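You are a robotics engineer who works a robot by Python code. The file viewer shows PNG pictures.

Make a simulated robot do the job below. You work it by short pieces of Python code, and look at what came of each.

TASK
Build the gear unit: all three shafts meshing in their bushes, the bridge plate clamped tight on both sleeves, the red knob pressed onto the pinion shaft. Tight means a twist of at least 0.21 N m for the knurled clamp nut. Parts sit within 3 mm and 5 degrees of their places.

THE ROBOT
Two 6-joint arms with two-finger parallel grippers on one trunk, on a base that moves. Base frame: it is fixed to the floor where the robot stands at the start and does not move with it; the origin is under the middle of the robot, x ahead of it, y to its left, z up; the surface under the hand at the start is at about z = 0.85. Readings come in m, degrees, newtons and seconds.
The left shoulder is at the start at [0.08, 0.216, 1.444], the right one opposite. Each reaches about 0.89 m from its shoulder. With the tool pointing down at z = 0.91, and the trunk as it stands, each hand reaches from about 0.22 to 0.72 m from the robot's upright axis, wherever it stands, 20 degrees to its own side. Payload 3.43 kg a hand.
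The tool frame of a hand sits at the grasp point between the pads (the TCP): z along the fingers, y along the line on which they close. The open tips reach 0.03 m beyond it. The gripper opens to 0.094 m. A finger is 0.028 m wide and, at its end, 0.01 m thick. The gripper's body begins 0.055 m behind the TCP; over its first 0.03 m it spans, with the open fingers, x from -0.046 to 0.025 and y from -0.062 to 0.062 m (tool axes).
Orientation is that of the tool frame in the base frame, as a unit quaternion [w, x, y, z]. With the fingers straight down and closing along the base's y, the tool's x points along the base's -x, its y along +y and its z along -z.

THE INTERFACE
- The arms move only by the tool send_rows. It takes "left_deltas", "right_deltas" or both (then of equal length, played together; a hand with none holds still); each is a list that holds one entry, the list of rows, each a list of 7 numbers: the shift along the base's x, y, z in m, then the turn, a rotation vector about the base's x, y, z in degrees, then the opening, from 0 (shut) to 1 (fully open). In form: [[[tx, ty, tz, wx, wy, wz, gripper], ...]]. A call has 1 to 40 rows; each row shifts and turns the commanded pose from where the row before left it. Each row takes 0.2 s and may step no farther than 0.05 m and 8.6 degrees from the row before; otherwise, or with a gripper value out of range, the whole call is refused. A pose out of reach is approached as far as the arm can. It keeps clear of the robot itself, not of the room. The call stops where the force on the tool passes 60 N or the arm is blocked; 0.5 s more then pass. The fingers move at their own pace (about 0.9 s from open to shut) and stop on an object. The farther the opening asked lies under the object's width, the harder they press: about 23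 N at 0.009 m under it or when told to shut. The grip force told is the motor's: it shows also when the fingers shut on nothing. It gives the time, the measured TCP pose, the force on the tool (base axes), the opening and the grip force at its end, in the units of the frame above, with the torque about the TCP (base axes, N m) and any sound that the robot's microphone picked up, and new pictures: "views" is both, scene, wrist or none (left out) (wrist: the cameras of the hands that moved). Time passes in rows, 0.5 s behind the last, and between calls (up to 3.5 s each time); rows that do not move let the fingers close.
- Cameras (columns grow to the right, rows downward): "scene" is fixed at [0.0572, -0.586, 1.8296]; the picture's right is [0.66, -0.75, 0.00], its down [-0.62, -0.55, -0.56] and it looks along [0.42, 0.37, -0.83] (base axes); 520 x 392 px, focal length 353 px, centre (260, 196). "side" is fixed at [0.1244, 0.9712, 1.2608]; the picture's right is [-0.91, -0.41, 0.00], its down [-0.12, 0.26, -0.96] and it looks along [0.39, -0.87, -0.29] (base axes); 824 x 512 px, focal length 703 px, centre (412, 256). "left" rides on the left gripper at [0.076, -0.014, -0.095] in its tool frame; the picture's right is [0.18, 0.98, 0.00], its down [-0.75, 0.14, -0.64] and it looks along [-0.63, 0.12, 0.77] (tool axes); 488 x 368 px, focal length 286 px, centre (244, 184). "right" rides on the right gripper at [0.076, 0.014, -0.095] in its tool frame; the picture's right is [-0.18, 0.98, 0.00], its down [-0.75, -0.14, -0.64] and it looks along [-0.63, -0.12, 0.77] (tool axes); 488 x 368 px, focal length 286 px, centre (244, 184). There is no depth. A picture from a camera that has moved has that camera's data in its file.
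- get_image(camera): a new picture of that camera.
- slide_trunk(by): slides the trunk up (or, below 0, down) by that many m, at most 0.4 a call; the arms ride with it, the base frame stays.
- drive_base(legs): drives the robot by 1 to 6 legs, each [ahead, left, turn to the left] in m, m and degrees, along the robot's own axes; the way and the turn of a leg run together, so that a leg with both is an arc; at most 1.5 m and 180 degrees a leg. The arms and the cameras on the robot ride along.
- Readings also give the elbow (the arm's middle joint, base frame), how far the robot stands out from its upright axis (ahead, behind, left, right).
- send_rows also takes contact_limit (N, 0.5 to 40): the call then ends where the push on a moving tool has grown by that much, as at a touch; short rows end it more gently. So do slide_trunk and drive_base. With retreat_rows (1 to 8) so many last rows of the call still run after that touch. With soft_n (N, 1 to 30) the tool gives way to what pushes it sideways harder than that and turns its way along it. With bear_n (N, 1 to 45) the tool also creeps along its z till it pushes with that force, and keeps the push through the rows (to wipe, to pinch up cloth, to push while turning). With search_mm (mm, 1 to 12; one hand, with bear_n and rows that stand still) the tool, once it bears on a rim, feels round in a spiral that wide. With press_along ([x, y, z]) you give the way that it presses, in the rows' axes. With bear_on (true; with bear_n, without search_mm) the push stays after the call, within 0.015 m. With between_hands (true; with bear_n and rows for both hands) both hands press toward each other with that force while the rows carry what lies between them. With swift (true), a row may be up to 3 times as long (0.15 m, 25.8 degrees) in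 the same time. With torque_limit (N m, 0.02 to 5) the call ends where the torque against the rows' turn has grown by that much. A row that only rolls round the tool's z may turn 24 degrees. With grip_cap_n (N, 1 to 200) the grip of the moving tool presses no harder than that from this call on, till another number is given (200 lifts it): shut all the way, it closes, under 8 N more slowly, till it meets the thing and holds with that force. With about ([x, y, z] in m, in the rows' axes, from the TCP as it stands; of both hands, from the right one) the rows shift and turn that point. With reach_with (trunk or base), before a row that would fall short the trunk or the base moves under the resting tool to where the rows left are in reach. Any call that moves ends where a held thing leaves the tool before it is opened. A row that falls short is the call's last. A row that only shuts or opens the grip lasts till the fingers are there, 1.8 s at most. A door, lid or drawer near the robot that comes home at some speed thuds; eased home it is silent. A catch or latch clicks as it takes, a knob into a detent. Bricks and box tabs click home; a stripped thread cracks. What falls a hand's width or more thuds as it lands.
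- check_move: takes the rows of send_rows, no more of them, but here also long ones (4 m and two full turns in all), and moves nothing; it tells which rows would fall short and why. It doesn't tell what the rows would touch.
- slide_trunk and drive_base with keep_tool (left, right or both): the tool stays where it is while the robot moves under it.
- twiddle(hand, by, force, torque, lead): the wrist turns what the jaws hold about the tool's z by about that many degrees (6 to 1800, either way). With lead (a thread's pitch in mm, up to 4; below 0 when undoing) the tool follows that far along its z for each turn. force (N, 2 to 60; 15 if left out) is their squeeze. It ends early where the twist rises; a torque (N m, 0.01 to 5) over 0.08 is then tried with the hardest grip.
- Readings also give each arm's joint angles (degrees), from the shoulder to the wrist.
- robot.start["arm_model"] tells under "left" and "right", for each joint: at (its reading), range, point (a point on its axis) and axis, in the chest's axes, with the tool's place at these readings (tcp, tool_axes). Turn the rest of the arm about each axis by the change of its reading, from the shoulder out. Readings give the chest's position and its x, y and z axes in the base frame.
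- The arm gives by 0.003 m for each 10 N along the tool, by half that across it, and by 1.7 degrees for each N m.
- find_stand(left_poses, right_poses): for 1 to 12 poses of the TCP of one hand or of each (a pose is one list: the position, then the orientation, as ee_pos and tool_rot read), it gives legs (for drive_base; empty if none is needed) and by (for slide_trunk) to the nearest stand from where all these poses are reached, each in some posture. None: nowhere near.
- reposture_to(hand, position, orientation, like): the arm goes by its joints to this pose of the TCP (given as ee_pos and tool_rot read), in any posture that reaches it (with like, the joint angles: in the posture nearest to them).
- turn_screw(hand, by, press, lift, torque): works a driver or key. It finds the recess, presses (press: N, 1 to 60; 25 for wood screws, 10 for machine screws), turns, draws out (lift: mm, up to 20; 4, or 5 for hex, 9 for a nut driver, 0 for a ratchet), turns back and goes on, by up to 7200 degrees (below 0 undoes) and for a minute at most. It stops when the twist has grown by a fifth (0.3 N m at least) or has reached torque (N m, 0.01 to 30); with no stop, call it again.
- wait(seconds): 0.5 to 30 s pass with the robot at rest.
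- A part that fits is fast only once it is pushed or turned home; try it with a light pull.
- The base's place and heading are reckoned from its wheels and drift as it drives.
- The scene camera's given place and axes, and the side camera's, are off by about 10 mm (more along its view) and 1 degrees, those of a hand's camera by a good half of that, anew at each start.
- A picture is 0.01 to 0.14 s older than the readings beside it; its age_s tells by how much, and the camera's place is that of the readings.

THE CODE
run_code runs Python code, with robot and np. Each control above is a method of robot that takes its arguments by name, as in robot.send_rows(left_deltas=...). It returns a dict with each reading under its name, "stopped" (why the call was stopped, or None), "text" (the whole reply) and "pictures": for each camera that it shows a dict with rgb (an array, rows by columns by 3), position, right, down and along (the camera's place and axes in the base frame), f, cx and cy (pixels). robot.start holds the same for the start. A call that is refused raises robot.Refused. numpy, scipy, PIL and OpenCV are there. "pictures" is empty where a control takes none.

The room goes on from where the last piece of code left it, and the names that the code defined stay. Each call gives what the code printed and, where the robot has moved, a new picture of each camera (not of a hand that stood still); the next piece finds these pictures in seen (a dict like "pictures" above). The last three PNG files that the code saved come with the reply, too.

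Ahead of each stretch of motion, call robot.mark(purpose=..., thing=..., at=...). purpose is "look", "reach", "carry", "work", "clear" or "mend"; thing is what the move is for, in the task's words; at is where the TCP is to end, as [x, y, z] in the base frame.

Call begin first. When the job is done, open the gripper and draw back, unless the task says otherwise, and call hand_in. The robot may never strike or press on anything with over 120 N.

Request:
begin()

```text
The code runs in /workdir/runs/start0.
time_s: 0.0
left_ee_pos: [0.5818, 0.5803, 0.9998]
left_tool_rot: [-0.001, 0.0, 1.0, 0.0]
left_wrist_force: [0.6, -1.4, 0.3]
left_wrist_torque: [0.01, 0.02, -0.01]
left_width: 0.0942
left_finger_force: 0.1
left_joint angles: [36.0, 50.2, 0.0, 40.1, 0.0, -90.3, -36.0]
left_elbow: [0.3258, 0.3937, 1.2388]
right_ee_pos: [0.5712, -0.2835, 0.9991]
right_tool_rot: [0.0, 0.0, 1.0, 0.0]
right_wrist_force: [-0.5, -0.2, -0.2]
right_wrist_torque: [0.04, 0.0, -0.01]
right_width: 0.094
right_finger_force: 0.0
right_joint angles: [7.9, 24.7, 0.0, 85.6, 0.0, -110.3, -7.9]
right_elbow: [0.2604, -0.2421, 1.1309]
trunk travel left (down, up): [-0.775, 0.065]
robot x, y, heading: [-0.0017, 0.0013, 0.1]
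stands out: [0.635, 0.332, 0.642, 0.346]
chest position: [0.0004, 0.0, 1.4423]
chest axes: [[1.0, 0.0, -0.0003], [0.0, 1.0, -0.0001], [0.0003, 0.0001, 1.0]]
at 0 s; pictures: scene, right, left, side
```

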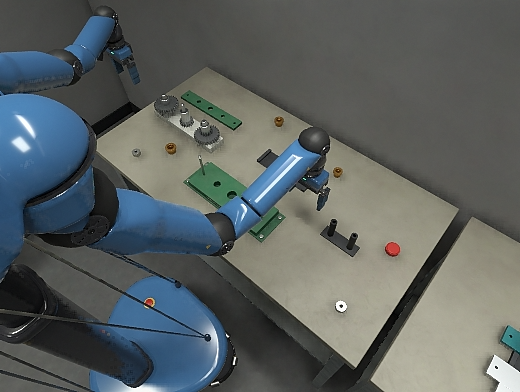

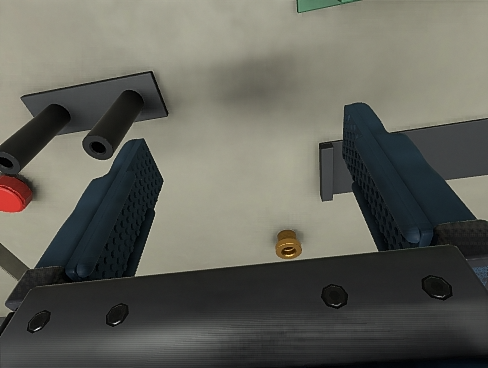

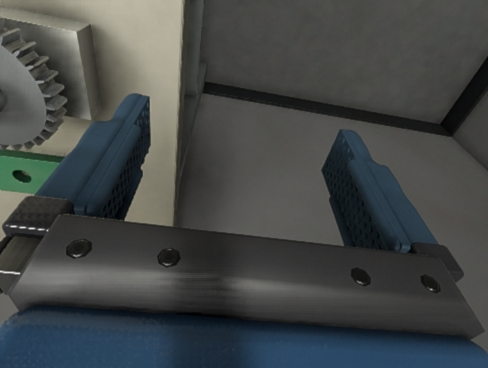

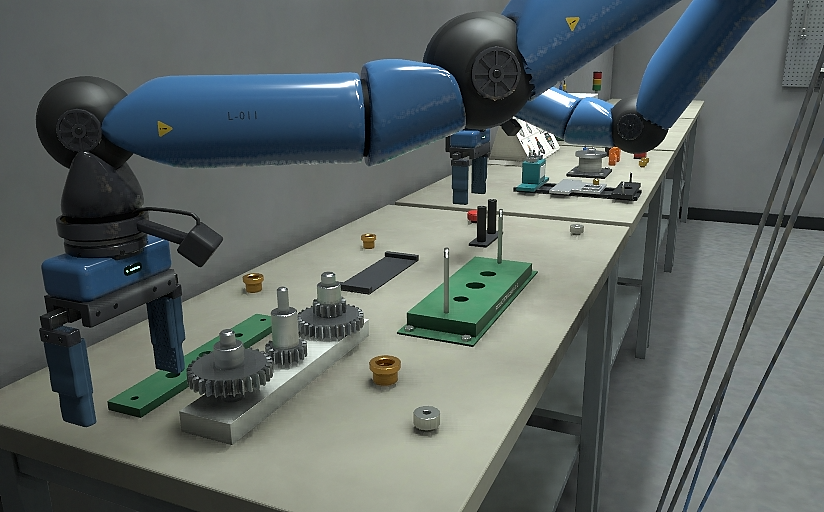

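```python
import numpy as np, cv2
from PIL import Image
print(robot.start.keys())
for k,v in robot.start.items():
    if k not in ('pictures','text'): print(k, v)
P=robot.start['pictures']
for k,v in P.items():
    print(k,{a:(b if a!='rgb' else b.shape) for a,b in v.items()})
def crop(pic,x0,y0,x1,y1,s,name):
    im=Image.fromarray(np.asarray(pic['rgb'] if isinstance(pic,dict) else pic).astype(np.uint8)).crop((x0,y0,x1,y1))
    im=im.resize((int((x1-x0)*s),int((y1-y0)*s)),Image.BICUBIC)
    im.save(name); return im
crop(P['side'],90,230,470,460,4,'a.png')
crop(P['side'],330,170,620,370,5,'b.png')
crop(P['scene'],110,70,430,330,4,'c.png')
```

```text
dict_keys(['stopped', 'text', 'time_s', 'left_ee_pos', 'left_tool_rot', 'left_wrist_force', 'left_wrist_torque', 'left_width', 'left_finger_force', 'left_joint angles', 'left_elbow', 'right_ee_pos', 'right_tool_rot', 'right_wrist_force', 'right_wrist_torque', 'right_width', 'right_finger_force', 'right_joint angles', 'right_elbow', 'trunk travel left (down, up)', 'robot x, y, heading', 'stands out', 'chest position', 'chest axes', 'pictures', 'arm_model'])
stopped None
time_s 0.0
left_ee_pos [0.5818, 0.5803, 0.9998]
left_tool_rot [-0.001, 0.0, 1.0, 0.0]
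left_wrist_force [0.6, -1.4, 0.3]
left_wrist_torque [0.01, 0.02, -0.01]
left_width 0.0942
left_finger_force 0.1
left_joint angles [36.0, 50.2, 0.0, 40.1, 0.0, -90.3, -36.0]
left_elbow [0.3258, 0.3937, 1.2388]
right_ee_pos [0.5712, -0.2835, 0.9991]
right_tool_rot [0.0, 0.0, 1.0, 0.0]
right_wrist_force [-0.5, -0.2, -0.2]
right_wrist_torque [0.04, 0.0, -0.01]
right_width 0.094
right_finger_force 0.0
right_joint angles [7.9, 24.7, 0.0, 85.6, 0.0, -110.3, -7.9]
right_elbow [0.2604, -0.2421, 1.1309]
trunk travel left (down, up) [-0.775, 0.065]
robot x, y, heading [-0.0017, 0.0013, 0.1]
stands out [0.635, 0.332, 0.642, 0.346]
chest position [0.0004, 0.0, 1.4423]
chest axes [[1.0, 0.0, -0.0003], [0.0, 1.0, -0.0001], [0.0003, 0.0001, 1.0]]
arm_model {'left': {'at': [36.01, 50.23, 0.0, 40.08, 0.0, -90.31, -36.01], 'range': [[-107.0, 107.0], [-66.0, 124.0], [0.0, 0.0], [2.0, 147.0], [-164.0, 164.0], [-115.0, 115.0], [-172.0, 172.0]], 'point': [[0.0796, 0.2155, 0.1021], [0.0796, 0.2155, 0.0002], [0.1472, 0.2647, -0.0693], [0.3241, 0.3932, -0.2031], [0.4065, 0.4531, -0.2395], [0.5812, 0.58, -0.2383], [0.5812, 0.58, -0.3083]], 'axis': [[-0.0003, -0.0001, 1.0], [0.5879, -0.8089, 0.0001], [0.0, 0.0, 0.0], [0.5879, -0.8089, 0.0001], [-0.8089, -0.5879, -0.0057], [0.5879, -0.8089, 0.0001], [-0.0002, -0.0001, 1.0]], 'slides': [False, False, False, False, False, False, False], 'tcp': [0.5812, 0.58, -0.4433], 'tool_axes': [[-1.0, 0.0, -0.0002], [0.0, 1.0, 0.0001], [0.0002, 0.0001, -1.0]]}, 'right': {'at': [7.92, 24.65, 0.0, 85.62, 0.0, -110.27, -7.93], 'range': [[-107.0, 107.0], [-66.0, 124.0], [0.0, 0.0], [2.0, 147.0], [-164.0, 164.0], [-115.0, 115.0], [-172.0, 172.0]], 'point': [[0.0796, -0.2157, 0.1021], [0.0796, -0.2157, 0.0002], [0.1245, -0.222, -0.0986], [0.2627, -0.2412, -0.3137], [0.3698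, -0.2561, -0.3132], [0.5704, -0.284, -0.2383], [0.5705, -0.284, -0.3083]], 'axis': [[0.0003, 0.0001, -1.0], [-0.1378, -0.9905, -0.0001], [0.0, 0.0, 0.0], [-0.1378, -0.9905, -0.0001], [0.929, -0.1293, 0.3467], [-0.1379, -0.9905, -0.0001], [0.0003, 0.0, -1.0]], 'slides': [False, False, False, False, False, False, False], 'tcp': [0.5705, -0.284, -0.4433], 'tool_axes': [[-1.0, 0.0, -0.0003], [0.0, 1.0, 0.0], [0.0003, 0.0, -1.0]]}}
scene {'position': array([ 0.0572, -0.586 ,  1.8296]), 'right': array([ 0.6606, -0.7508,  0.    ]), 'down': array([-0.6217, -0.5471, -0.5605]), 'along': array([ 0.4208,  0.3703, -0.8282]), 'f': 352.9, 'cx': 260.0, 'cy': 196.0, 'age_s': 0.115, 'rgb': (392, 520, 3)}
right {'position': array([ 0.4952, -0.2695,  1.0944]), 'right': array([1.856e-01, 9.826e-01, 4.000e-04]), 'down': array([ 0.7534, -0.1426,  0.6419]), 'along': array([ 0.6308, -0.1188, -0.7668]), 'f': 286.5, 'cx': 244.0, 'cy': 184.0, 'age_s': 0.031, 'rgb': (368, 488, 3)}
left {'position': array([0.5053, 0.565 , 1.0947]), 'right': array([-1.854e-01,  9.827e-01,  4.000e-04]), 'down': array([0.7544, 0.1421, 0.6408]), 'along': array([ 0.6297,  0.1191, -0.7677]), 'f': 286.5, 'cx': 244.0, 'cy': 184.0, 'age_s': 0.026, 'rgb': (368, 488, 3)}
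side {'position': array([0.1244, 0.9712, 1.2608]), 'right': array([-0.9122, -0.4097,  0.    ]), 'down': array([-0.1186,  0.2641, -0.9572]), 'along': array([ 0.3921, -0.8732, -0.2895]), 'f': 703.4, 'cx': 412.0, 'cy': 256.0, 'age_s': 0.069, 'rgb': (512, 824, 3)}
at 0 s; pictures: a.png, b.png, c.png
```

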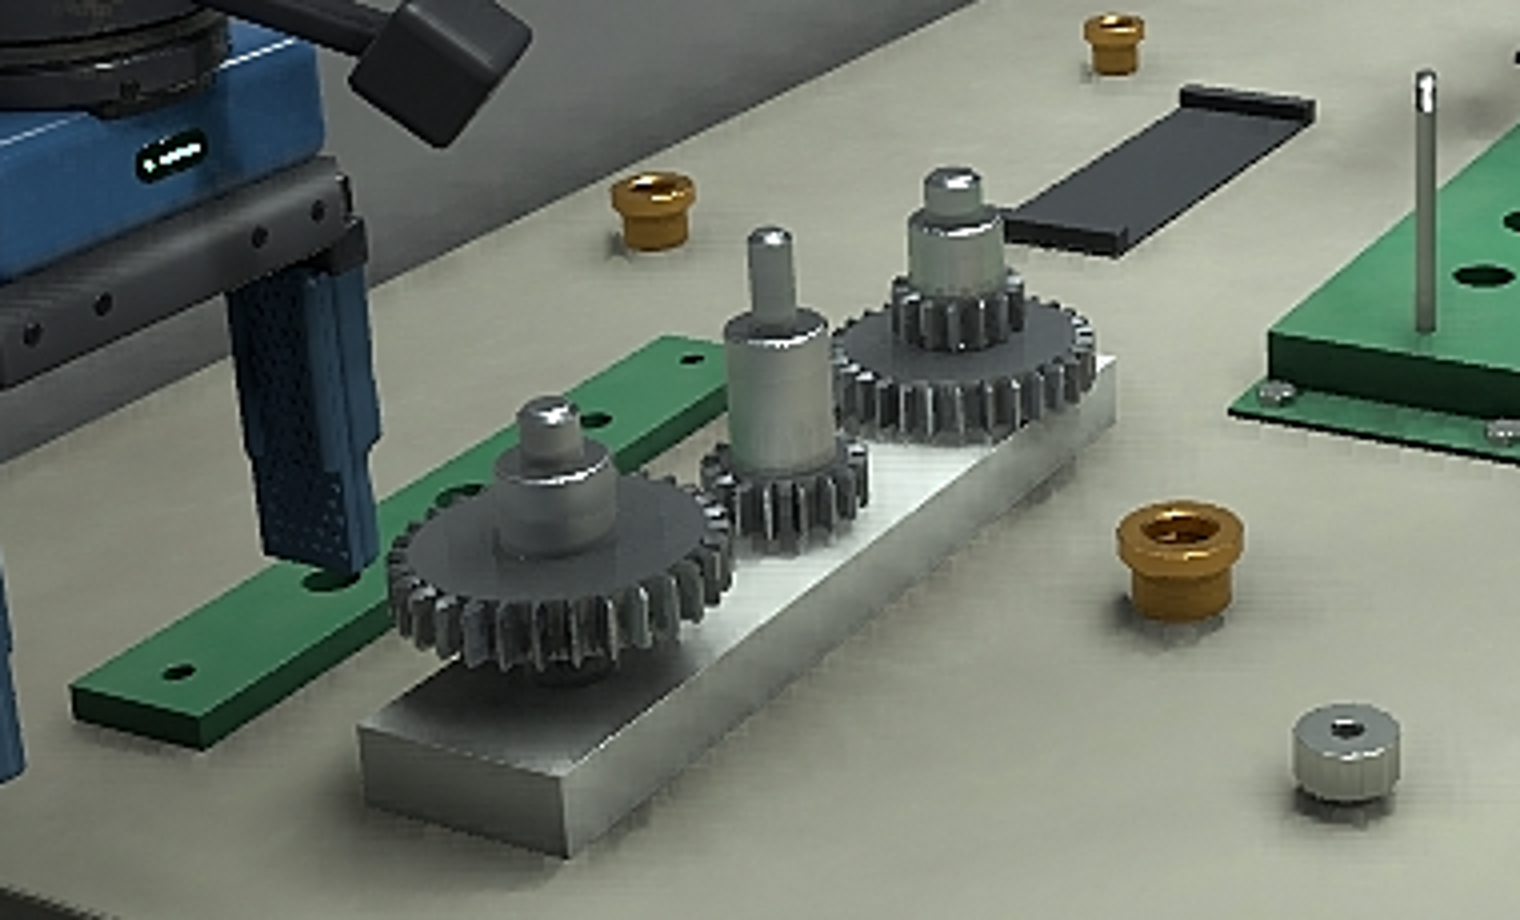

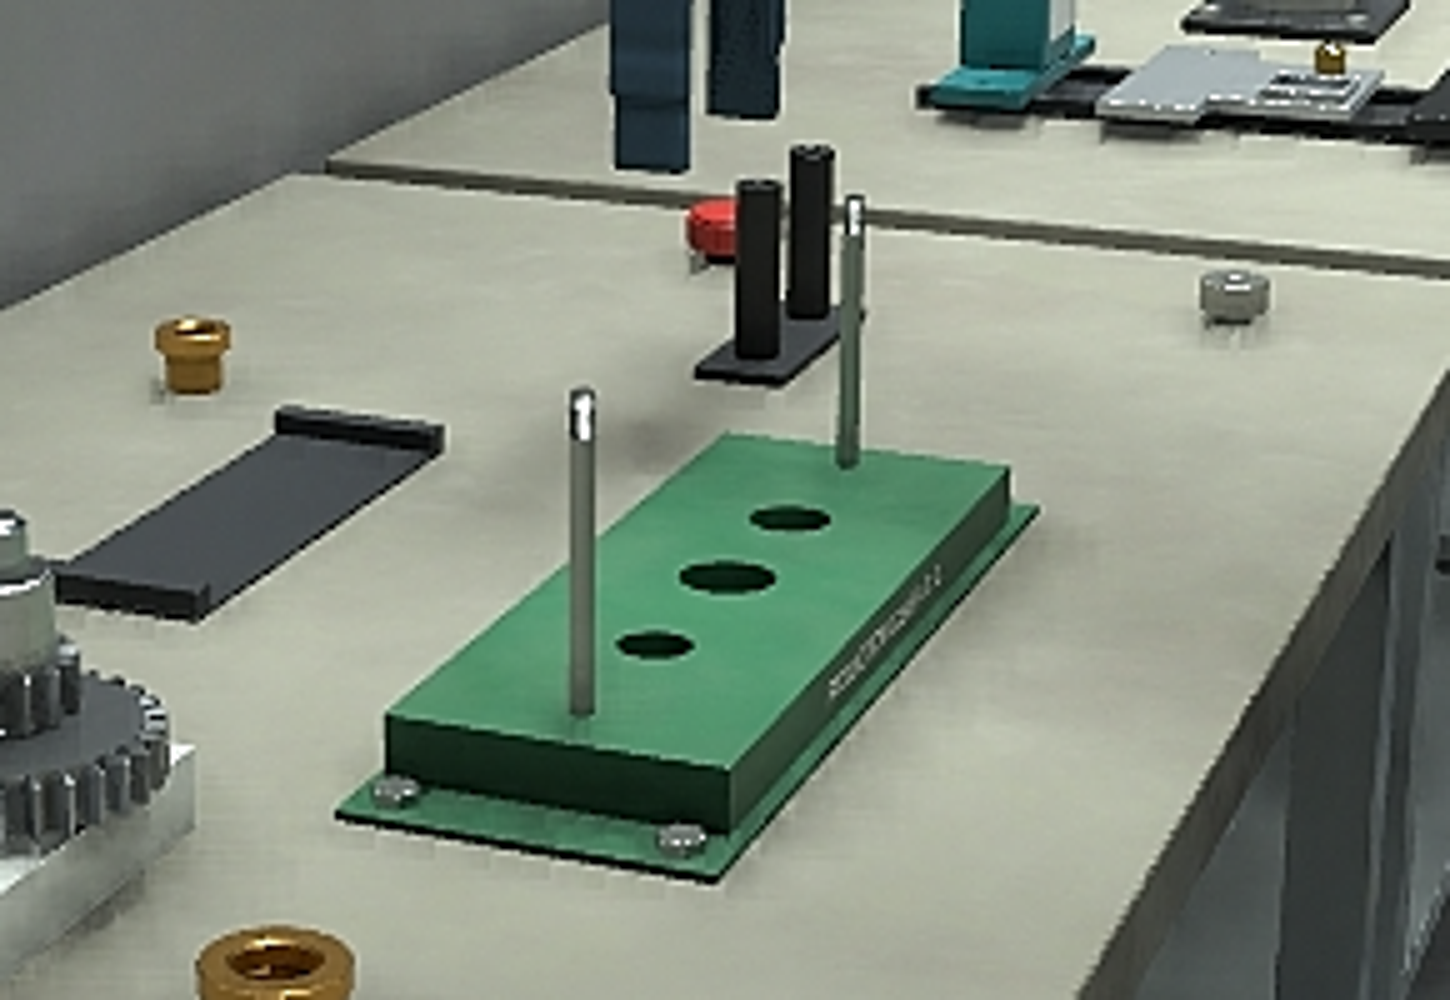

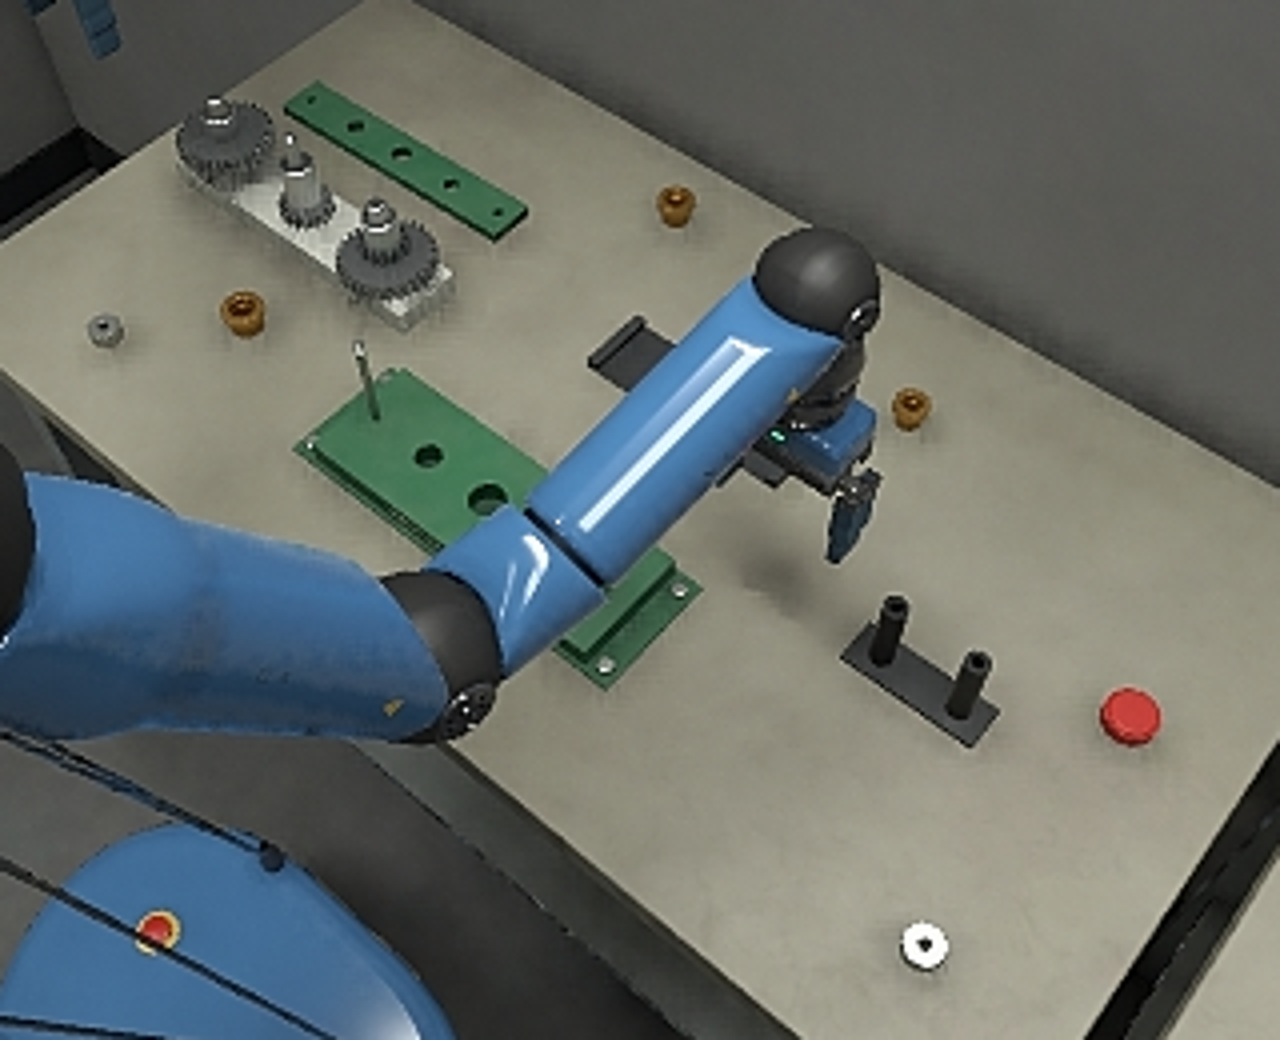

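```python
import time
from scipy.spatial.transform import Rotation as Rot
def avg_img(cam,n=6):
    ims=[];p=None
    for i in range(n):
        r=robot.get_image(camera=cam)
        p=r['pictures'][cam]; ims.append(p['rgb'].astype(float))
    q=dict(p); q['rgb']=np.mean(ims,0); q['std']=np.std(ims,0).mean()
    return q
t=time.time()
S0={c:avg_img(c,5) for c in ['scene','side','left','right']}
print(time.time()-t,[S0[c]['std'] for c in S0])
def ray(p,u,v):
    d=p['along']+p['right']*(u-p['cx'])/p['f']+p['down']*(v-p['cy'])/p['f']
    return np.array(p['position']),d/np.linalg.norm(d)
def onz(p,u,v,z):
    o,d=ray(p,u,v); return o+d*(z-o[2])/d[2]
def proj(p,X):
    X=np.asarray(X,float)-p['position']
    return np.stack([p['cx']+p['f']*(X@p['right'])/(X@p['along']),p['cy']+p['f']*(X@p['down'])/(X@p['along'])],-1)
def tri(obs):
    A=np.zeros((3,3));b=np.zeros(3)
    for p,u,v in obs:
        o,d=ray(p,u,v);M=np.eye(3)-np.outer(d,d);A+=M;b+=M@o
    X=np.linalg.solve(A,b)
    return X,[np.round(proj(p,X)-[u,v],1) for p,u,v in obs]
sd=S0['side'];sc=S0['scene']
A=lambda x,y:(sd,90+x/4,230+y/4)
B=lambda x,y:(sd,330+x/5,170+y/5)
C=lambda x,y:(sc,110+x/4,70+y/4)
pts={'bushL':[A(1180,520),C(242,303)],'bushS1':[A(653,183),C(676,196)],'bushS2':[B(193,328),C(911,398)],
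'nut1':[A(1346,728),C(105,325)],'nut2':[B(1235,279),C(925,943)],'wheel_top':[A(548,405),C(217,103)],'pin_top':[A(771,234),C(289,139)],'comp_top':[A(953,175),C(376,207)],
'stud1top':[B(583,390),C(359,343)],'stud1bot':[B(582,712),C(376,417)],'bore1':[B(655,645),C(428,456)],'bore2':[B(727,577),C(487,498)],
'sl1':[B(758,184),C(896,603)],'sl2':[B(812,149),C(978,659)],'knob':[B(722,211),C(1131,714)],'pl_h1':[A(178,672),C(311,100)],'pl_h5':[A(692,358),C(497,212)],'pl_h2':[A(330,580),C(356,126)],'pl_h3':[A(462,492),C(401,153)],'pl_h4':[A(592,420),C(450,184)],
'basecorner':[B(718,880),C(293,448)],'basecorner2':[B(1040,508),C(607,688)]}
np.set_printoptions(precision=4,suppress=True,linewidth=150)
for k,o in pts.items(): print(k,*tri(o))
print(r if False else '')
crop(S0['right'],0,0,488,368,3,'a.png');crop(S0['left'],0,0,488,368,3,'b.png');crop(S0['side'],470,60,700,220,6,'c.png')
```

```text
10.197807788848877 [np.float64(0.6395817043790706), np.float64(0.6547388860483803), np.float64(0.9717048605016595), np.float64(2.7693260352203555)]
bushL [0.4947 0.2316 0.8714] [array([-0. , -0.1]), array([-0.,  0.])]
bushS1 [0.8566 0.0212 0.8734] [array([-0.8, -0.8]), array([-0.2,  0.5])]
bushS2 [ 0.7941 -0.2899  0.8776] [array([-1.6, -1.4]), array([-0.5,  1.2])]
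nut1 [0.4009 0.3143 0.8602] [array([0.4, 0.2]), array([ 0.1, -0.1])]
nut2 [ 0.4145 -0.5604  0.8742] [array([-1.7, -0.8]), array([-0.8,  1.3])]
wheel_top [0.615  0.3825 0.9453] [array([3.1, 2.6]), array([ 0.3, -1.2])]
pin_top [0.6131 0.2749 0.9634] [array([1.8, 1.5]), array([ 0.2, -0.8])]
comp_top [0.6133 0.1645 0.95  ] [array([1.4, 1.1]), array([ 0.2, -0.7])]
stud1top [0.4838 0.0441 0.972 ] [array([0.8, 0.5]), array([ 0.2, -0.4])]
stud1bot [0.484  0.0449 0.872 ] [array([-0.3, -0.2]), array([-0.1,  0.2])]
bore1 [ 0.484  -0.018   0.8724] [array([-0.4, -0.3]), array([-0.1,  0.2])]
bore2 [ 0.4843 -0.0859  0.874 ] [array([-0.7, -0.5]), array([-0.2,  0.4])]
sl1 [ 0.5859 -0.4067  0.9336] [array([-1.3, -0.9]), array([-0.5,  1.1])]
sl2 [ 0.5853 -0.477   0.9348] [array([-1.4, -1. ]), array([-0.6,  1.2])]
knob [ 0.6589 -0.5794  0.8764] [array([-0.4, -0.3]), array([-0.2,  0.4])]
pl_h1 [0.7391 0.4136 0.8508] [array([1.4, 1.2]), array([ 0.1, -0.5])]
pl_h5 [0.7428 0.1501 0.8559] [array([0.2, 0.1]), array([ 0. , -0.1])]
pl_h2 [0.741  0.3477 0.8516] [array([0.8, 0.7]), array([ 0.1, -0.3])]
pl_h3 [0.7419 0.282  0.8545] [array([1. , 0.8]), array([ 0.1, -0.4])]
pl_h4 [0.7414 0.2128 0.8547] [array([0.4, 0.3]), array([ 0. , -0.2])]
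basecorner [0.4241 0.0907 0.8468] [array([-0.6, -0.4]), array([-0.2,  0.2])]
basecorner2 [ 0.4252 -0.2668  0.8531] [array([-1.6, -0.8]), array([-0.6,  1. ])]
at 0 s; pictures: a.png, b.png, c.png
```

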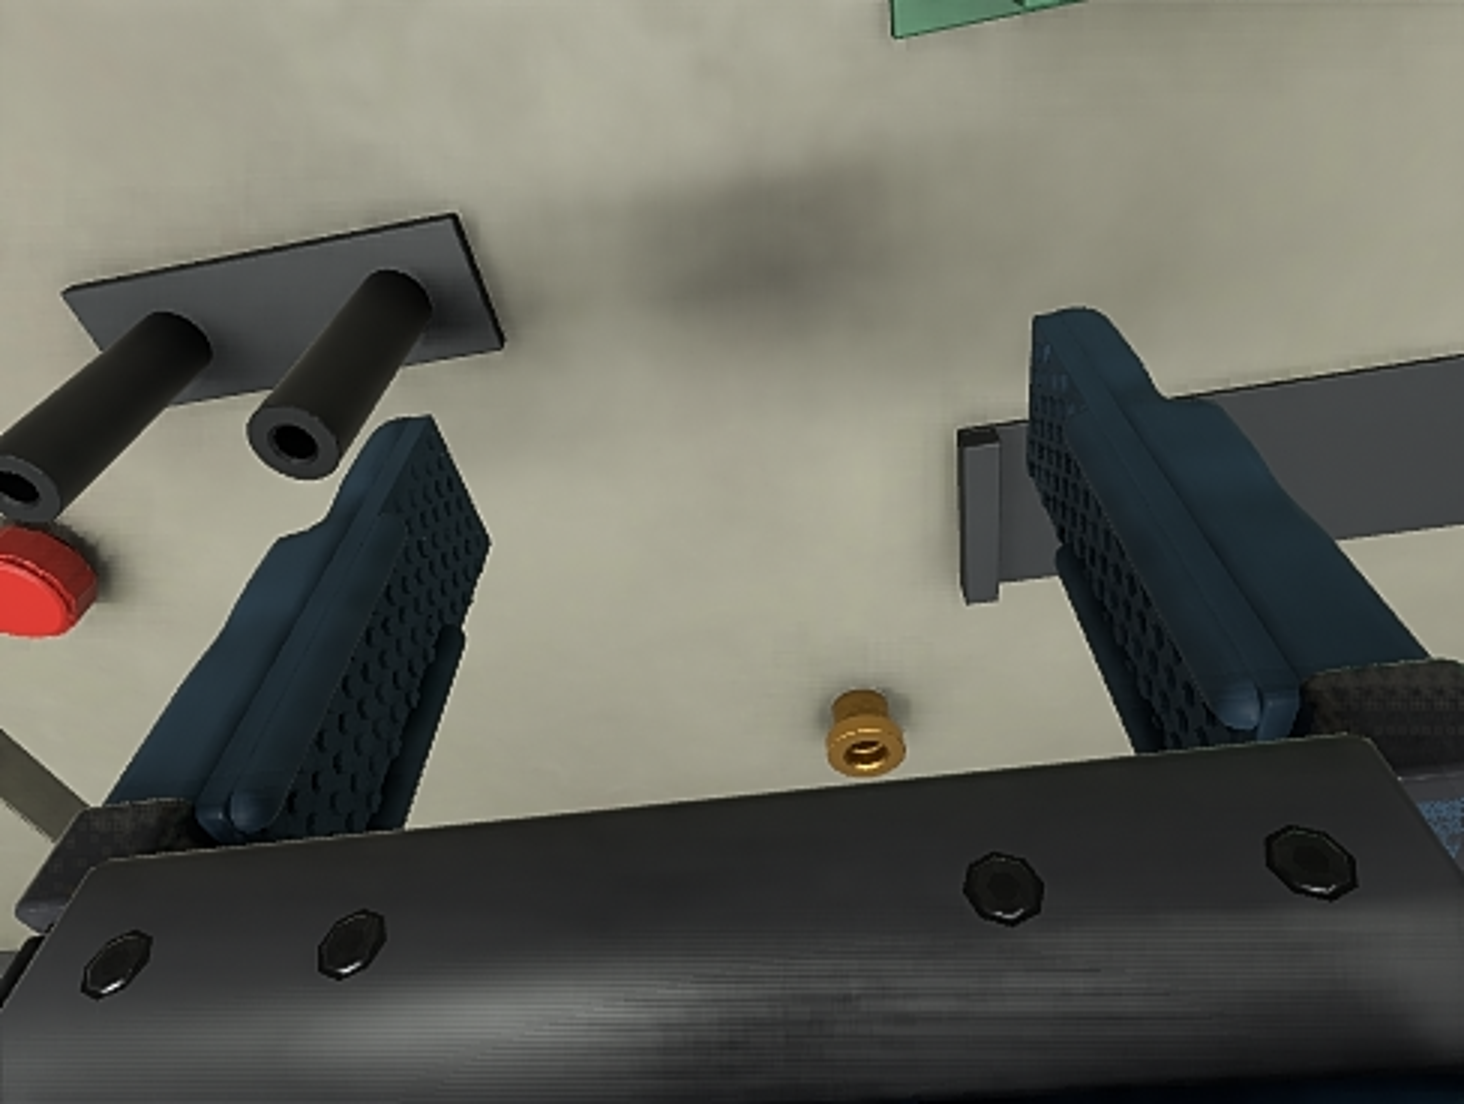

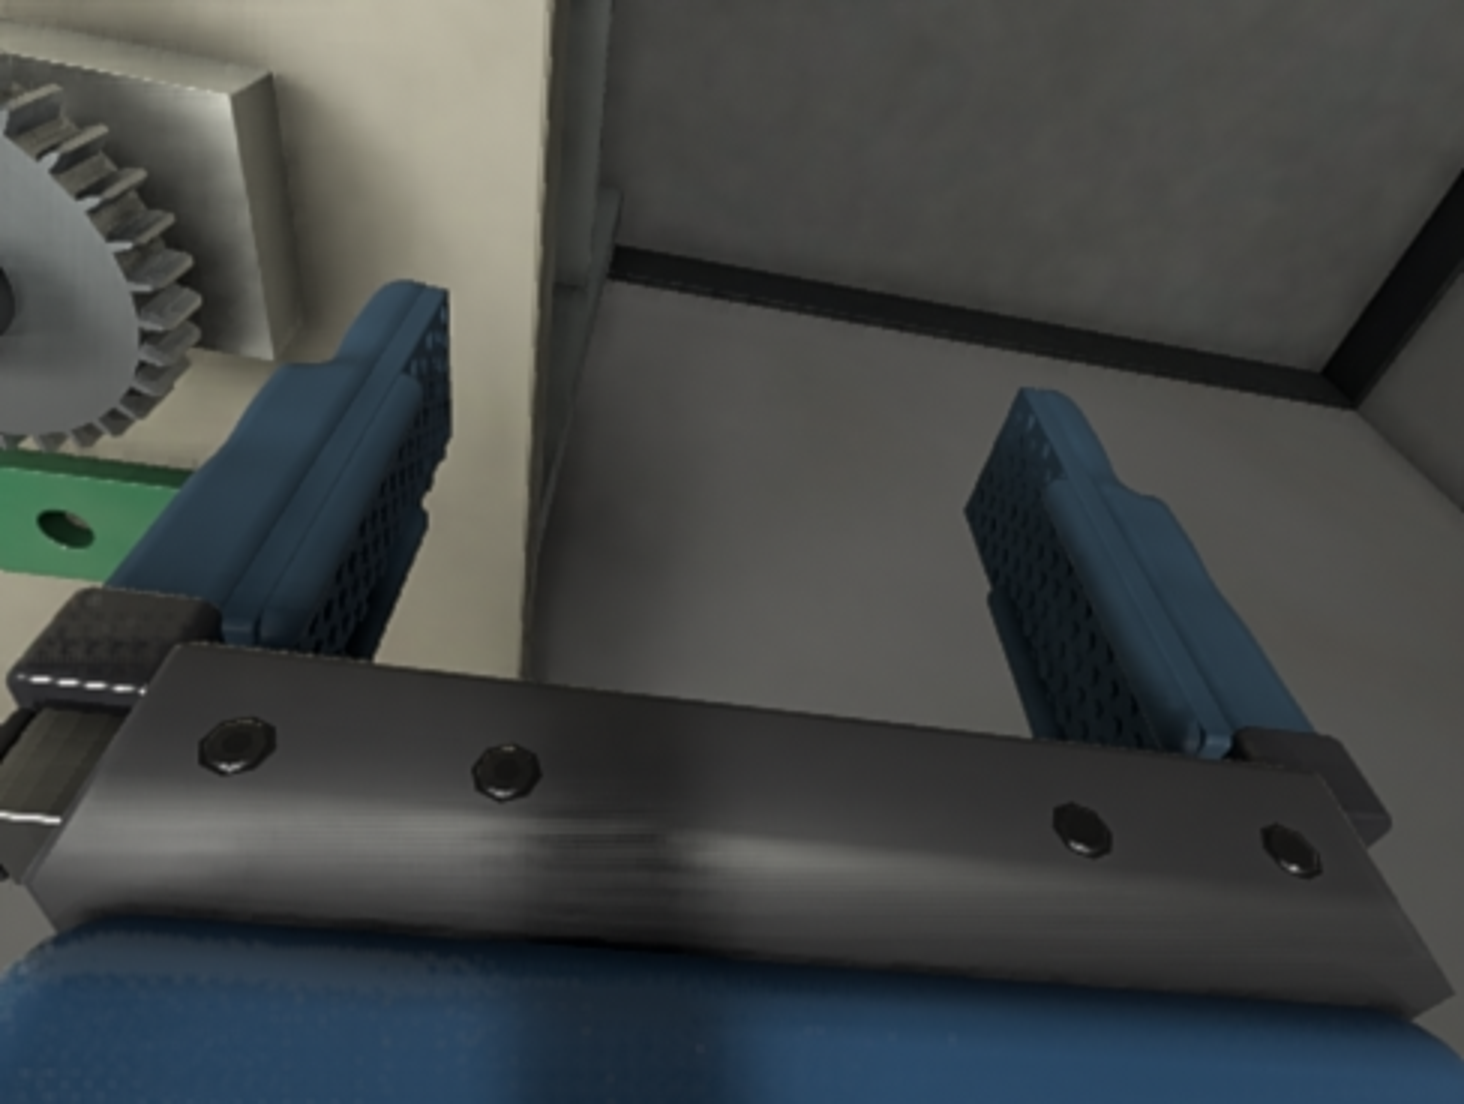

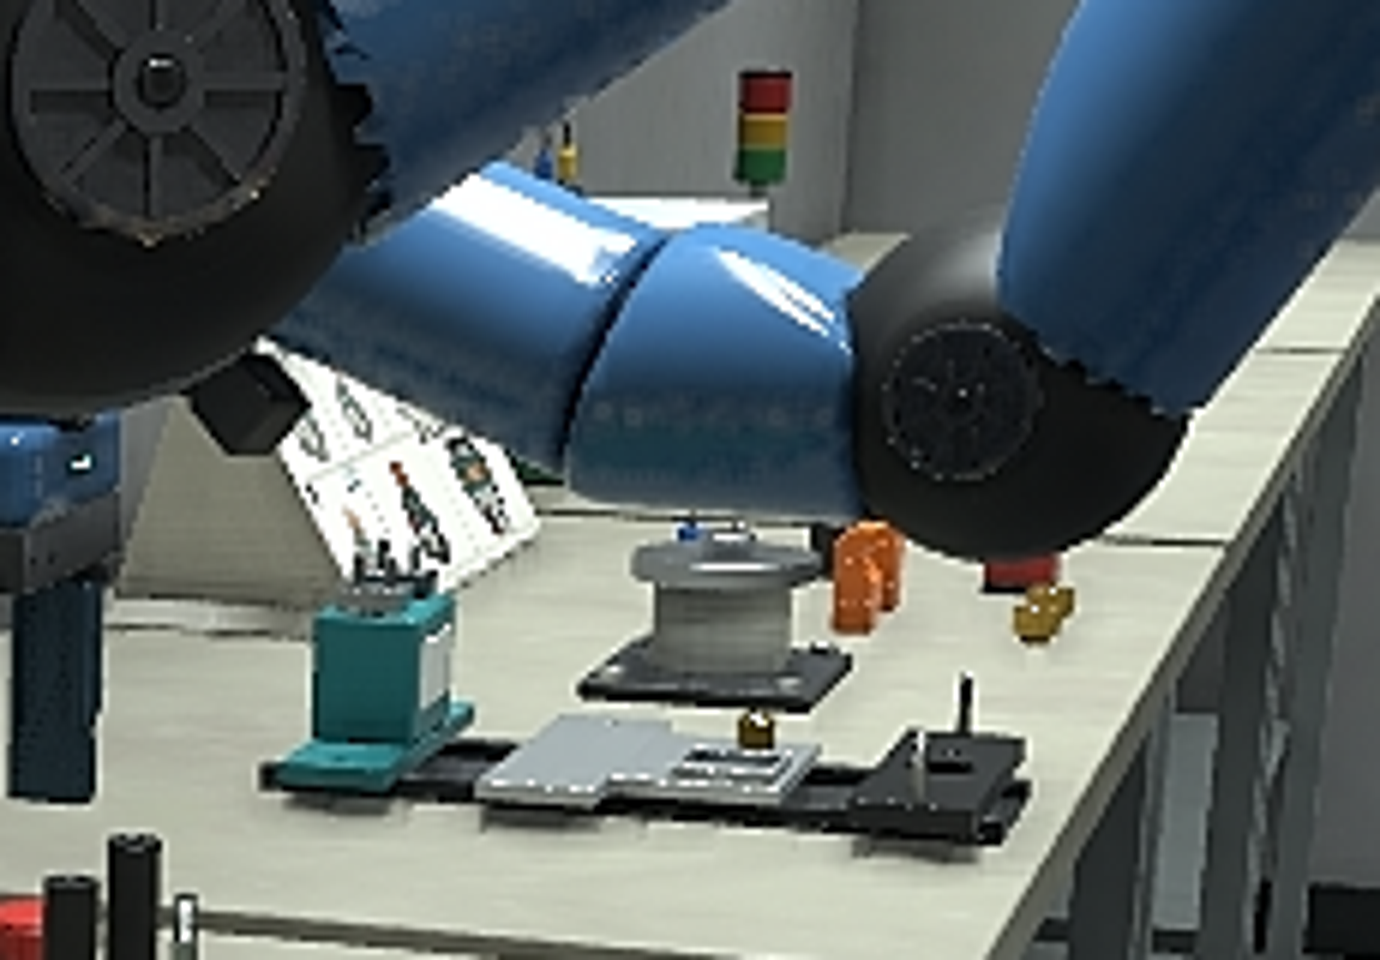

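```python
crop(sc,60,200,420,392,4,'a.png');crop(sd,460,200,824,512,4,'b.png')
for n,(u,v) in {'tbl_fl':(96,140),'tbl_fr':(355,368),'tbl_br':(458,209),'tbl_bl':(205,67)}.items(): print(n,onz(sc,u,v,0.85))
for n,(x,y) in {'stud1':(582,712),'b1':(655,645),'b2':(727,577),'b3':(790,518),'stud2':(848,463)}.items(): print(n,onz(*B(x,y),0.873))
qd=[0,0,1,0]
L=[[0.857,0.021,0.9]+qd,[0.495,0.232,0.9]+qd,[0.615,0.38,0.95]+qd,[0.484,-0.086,1.02]+qd,[0.742,0.28,0.885]+qd,[0.40,0.314,0.885]+qd]
R=[[0.794,-0.29,0.9]+qd,[0.484,-0.02,1.02]+qd,[0.484,-0.22,1.03]+qd,[0.659,-0.58,0.885]+qd,[0.414,-0.56,0.885]+qd]
print(robot.find_stand(left_poses=L,right_poses=R))
print(robot.find_stand(left_poses=L[:1],right_poses=R[:1]))
print(robot.find_stand(left_poses=L[1:],right_poses=R[1:]))
print(robot.find_stand(left_poses=L[:2],right_poses=[R[0],[0.484,-0.02,0.95]+qd]))
```

```text
tbl_fl [0.3387 0.4821 0.85  ]
tbl_fr [ 0.3201 -0.6736  0.85  ]
tbl_br [ 0.9441 -0.6681  0.85  ]
tbl_bl [0.9139 0.4942 0.85  ]
stud1 [0.4823 0.0478 0.873 ]
b1 [ 0.4824 -0.0156  0.873 ]
b2 [ 0.4833 -0.0869  0.873 ]
b3 [ 0.4839 -0.1557  0.873 ]
stud2 [ 0.4848 -0.2264  0.873 ]
{'stopped': None, 'text': 'legs: None\nby: None', 'legs': None, 'by': None, 'pictures': {}}
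{'stopped': None, 'text': 'legs: None\nby: None', 'legs': None, 'by': None, 'pictures': {}}
{'stopped': None, 'text': 'legs: None\nby: None', 'legs': None, 'by': None, 'pictures': {}}
{'stopped': None, 'text': 'legs: None\nby: None', 'legs': None, 'by': None, 'pictures': {}}
at 0 s; pictures: scene, side, a.png, b.png
```

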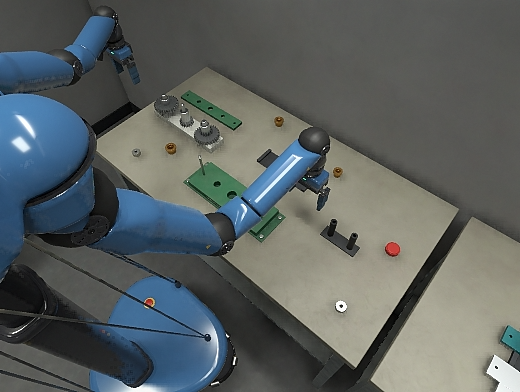

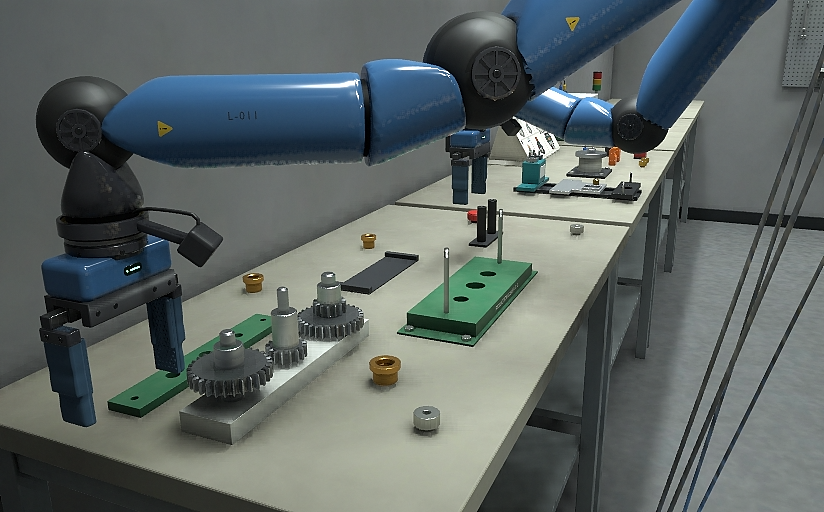

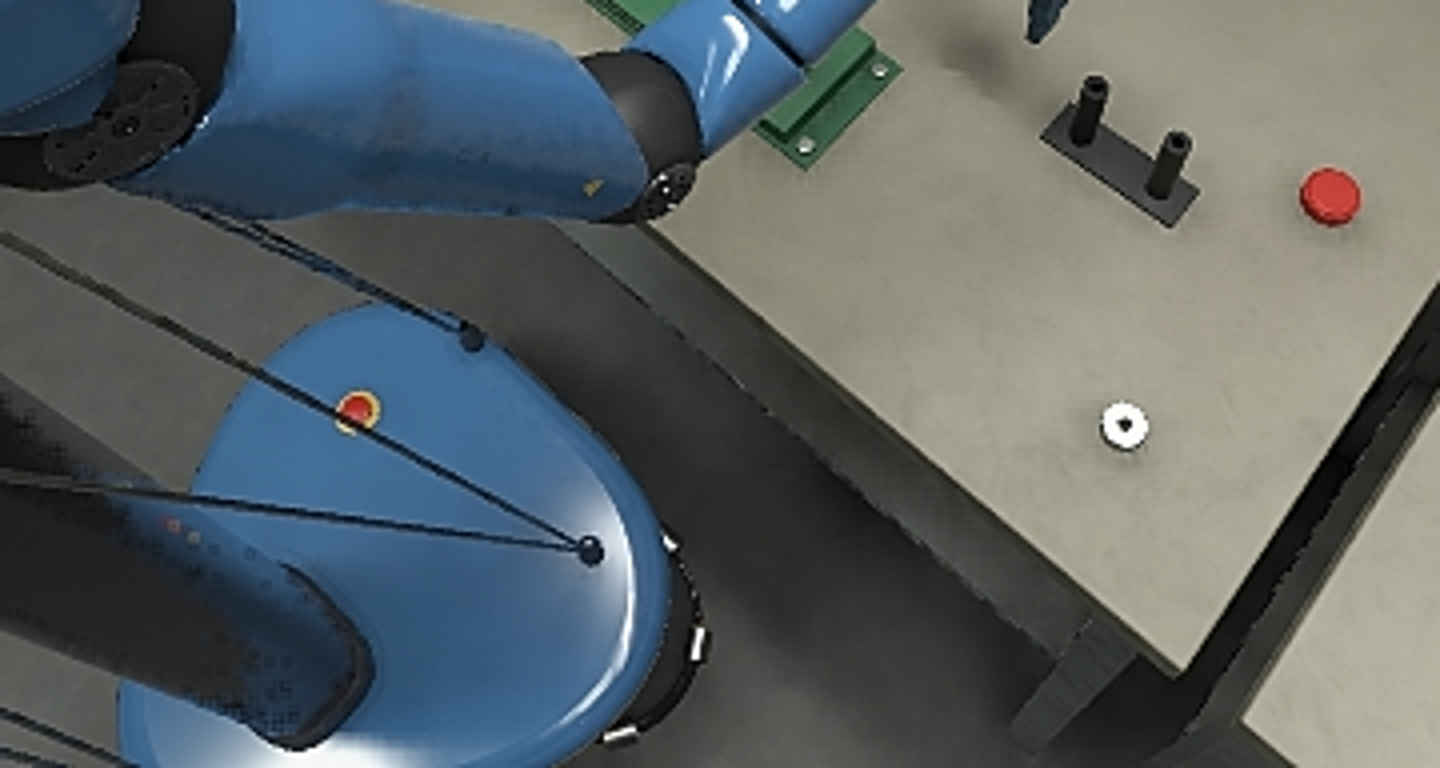

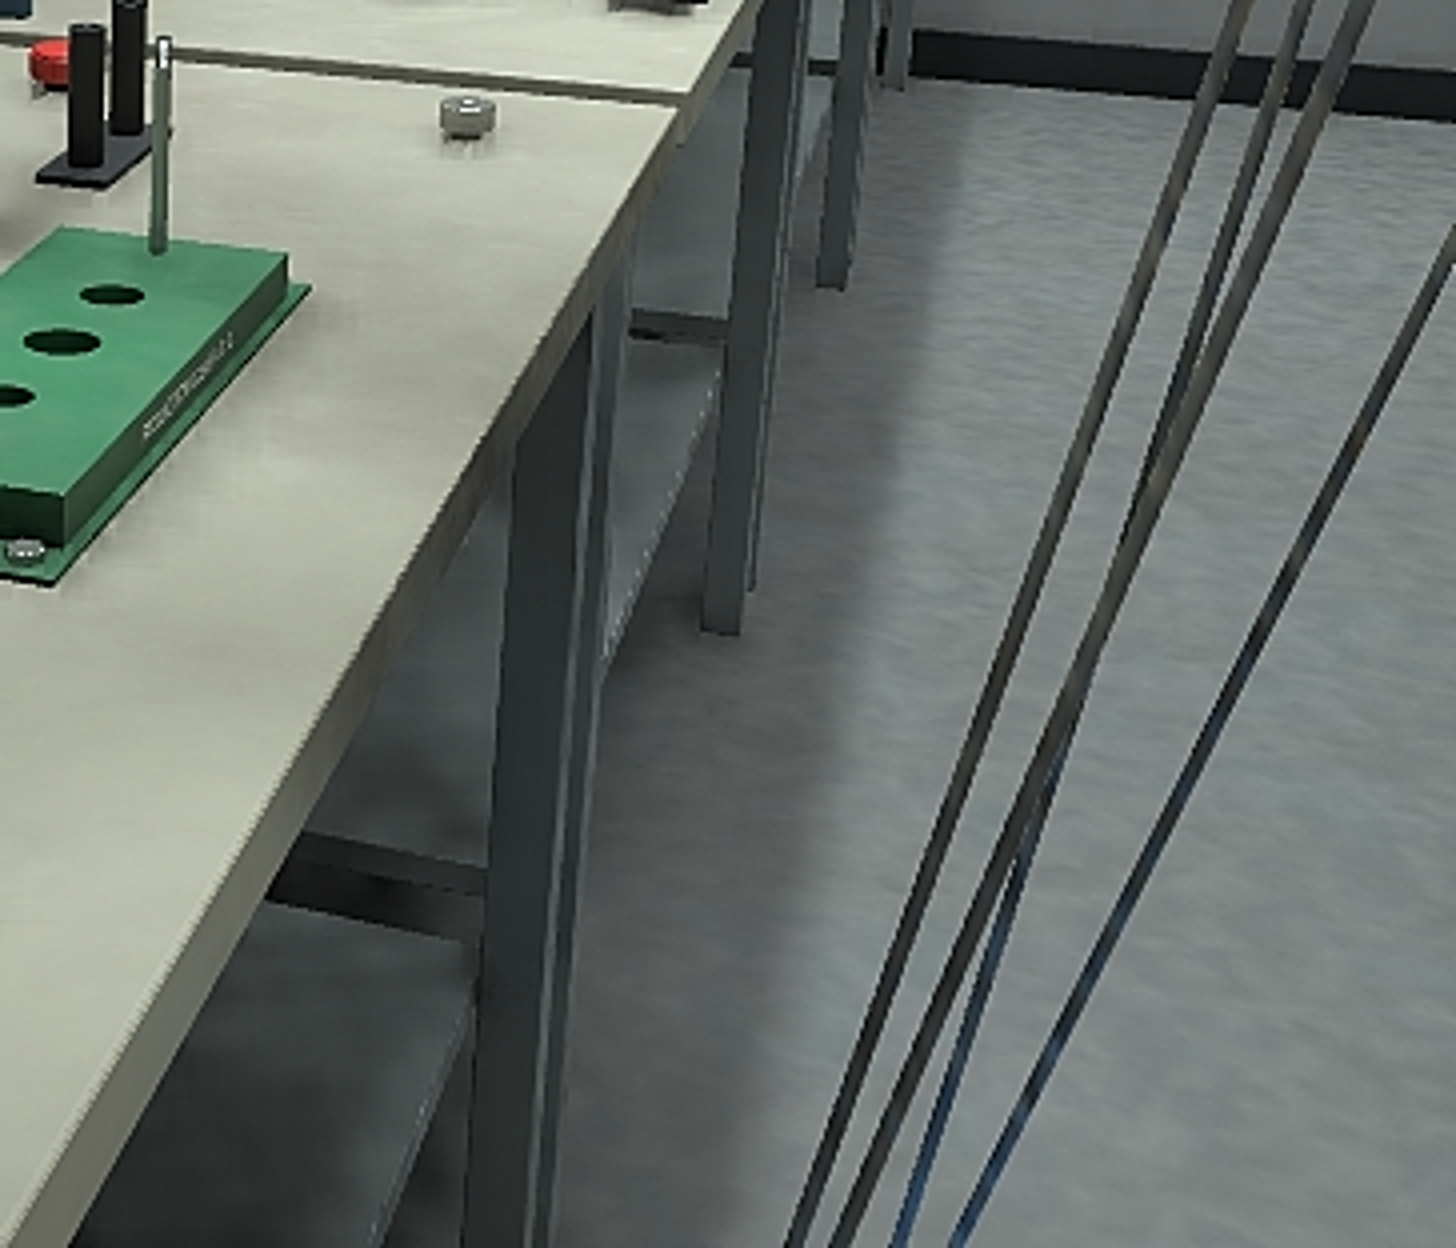

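```python
for z in (0.0,0.15,0.2,0.25,0.3,0.35):
    print(z,'shelf',onz(sc,60+555/4,200+225/4,z)[:2],onz(sc,60+1060/4,200+655/4,z)[:2],'basefront',onz(sc,60+510/4,200+360/4,z)[:2],onz(sc,60+640/4,200+500/4,z)[:2],'rod',onz(sc,60+470/4,200+338/4,z)[:2],onz(sc,60+590/4,200+550/4,z)[:2])
print('leg foot',onz(sc,60+1020/4,200+745/4,0))
for p in L: print('L',p[:3],robot.find_stand(left_poses=[p])['text'].replace('\n',' '))
for p in R+[L[0]]: print('R',p[:3],robot.find_stand(right_poses=[p])['text'].replace('\n',' '))
```

```text
0.0 shelf [0.4533 0.2204] [ 0.47   -0.6329] basefront [0.2808 0.123 ] [ 0.2674 -0.1337] rod [0.2658 0.1857] [ 0.1845 -0.1297]
0.15 shelf [0.4208 0.1543] [ 0.4361 -0.629 ] basefront [0.2625 0.0649] [ 0.2501 -0.1707] rod [0.2487 0.1224] [ 0.174  -0.1671]
0.2 shelf [0.41   0.1322] [ 0.4248 -0.6278] basefront [0.2564 0.0455] [ 0.2444 -0.1831] rod [0.243  0.1014] [ 0.1706 -0.1795]
0.25 shelf [0.3991 0.1102] [ 0.4136 -0.6265] basefront [0.2503 0.0262] [ 0.2386 -0.1955] rod [0.2373 0.0803] [ 0.1671 -0.192 ]
0.3 shelf [0.3883 0.0882] [ 0.4023 -0.6252] basefront [0.2442 0.0068] [ 0.2329 -0.2078] rod [0.2316 0.0592] [ 0.1636 -0.2045]
0.35 shelf [0.3775 0.0661] [ 0.391  -0.6239] basefront [ 0.2381 -0.0126] [ 0.2272 -0.2202] rod [0.2259 0.0381] [ 0.1601 -0.217 ]
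leg foot [ 0.3625 -0.6534  0.    ]
L [0.857, 0.021, 0.9] legs: None by: None
L [0.495, 0.232, 0.9] legs: [] by: 0.0
L [0.615, 0.38, 0.95] legs: [[0.0, 0.075, 0.0], [0.0, 0.0, -30.0]] by: 0.0
L [0.484, -0.086, 1.02] legs: [] by: 0.0
L [0.742, 0.28, 0.885] legs: [[0.0, 0.075, 0.0], [0.0, 0.0, -30.0]] by: -0.2
L [0.4, 0.314, 0.885] legs: [] by: 0.0
R [0.794, -0.29, 0.9] legs: [[0.0, -0.15, 0.0], [0.0, 0.0, 60.0]] by: -0.2
R [0.484, -0.02, 1.02] legs: [[0.0, -0.075, 0.0]] by: 0.0
R [0.484, -0.22, 1.03] legs: [[-0.075, -0.15, 0.0]] by: 0.0
R [0.659, -0.58, 0.885] legs: [[0.0, -0.375, 0.0], [0.0, 0.0, 30.0]] by: -0.1
R [0.414, -0.56, 0.885] legs: [] by: -0.1
R [0.857, 0.021, 0.9] legs: None by: None
at 0 s; pictures: scene, side
```

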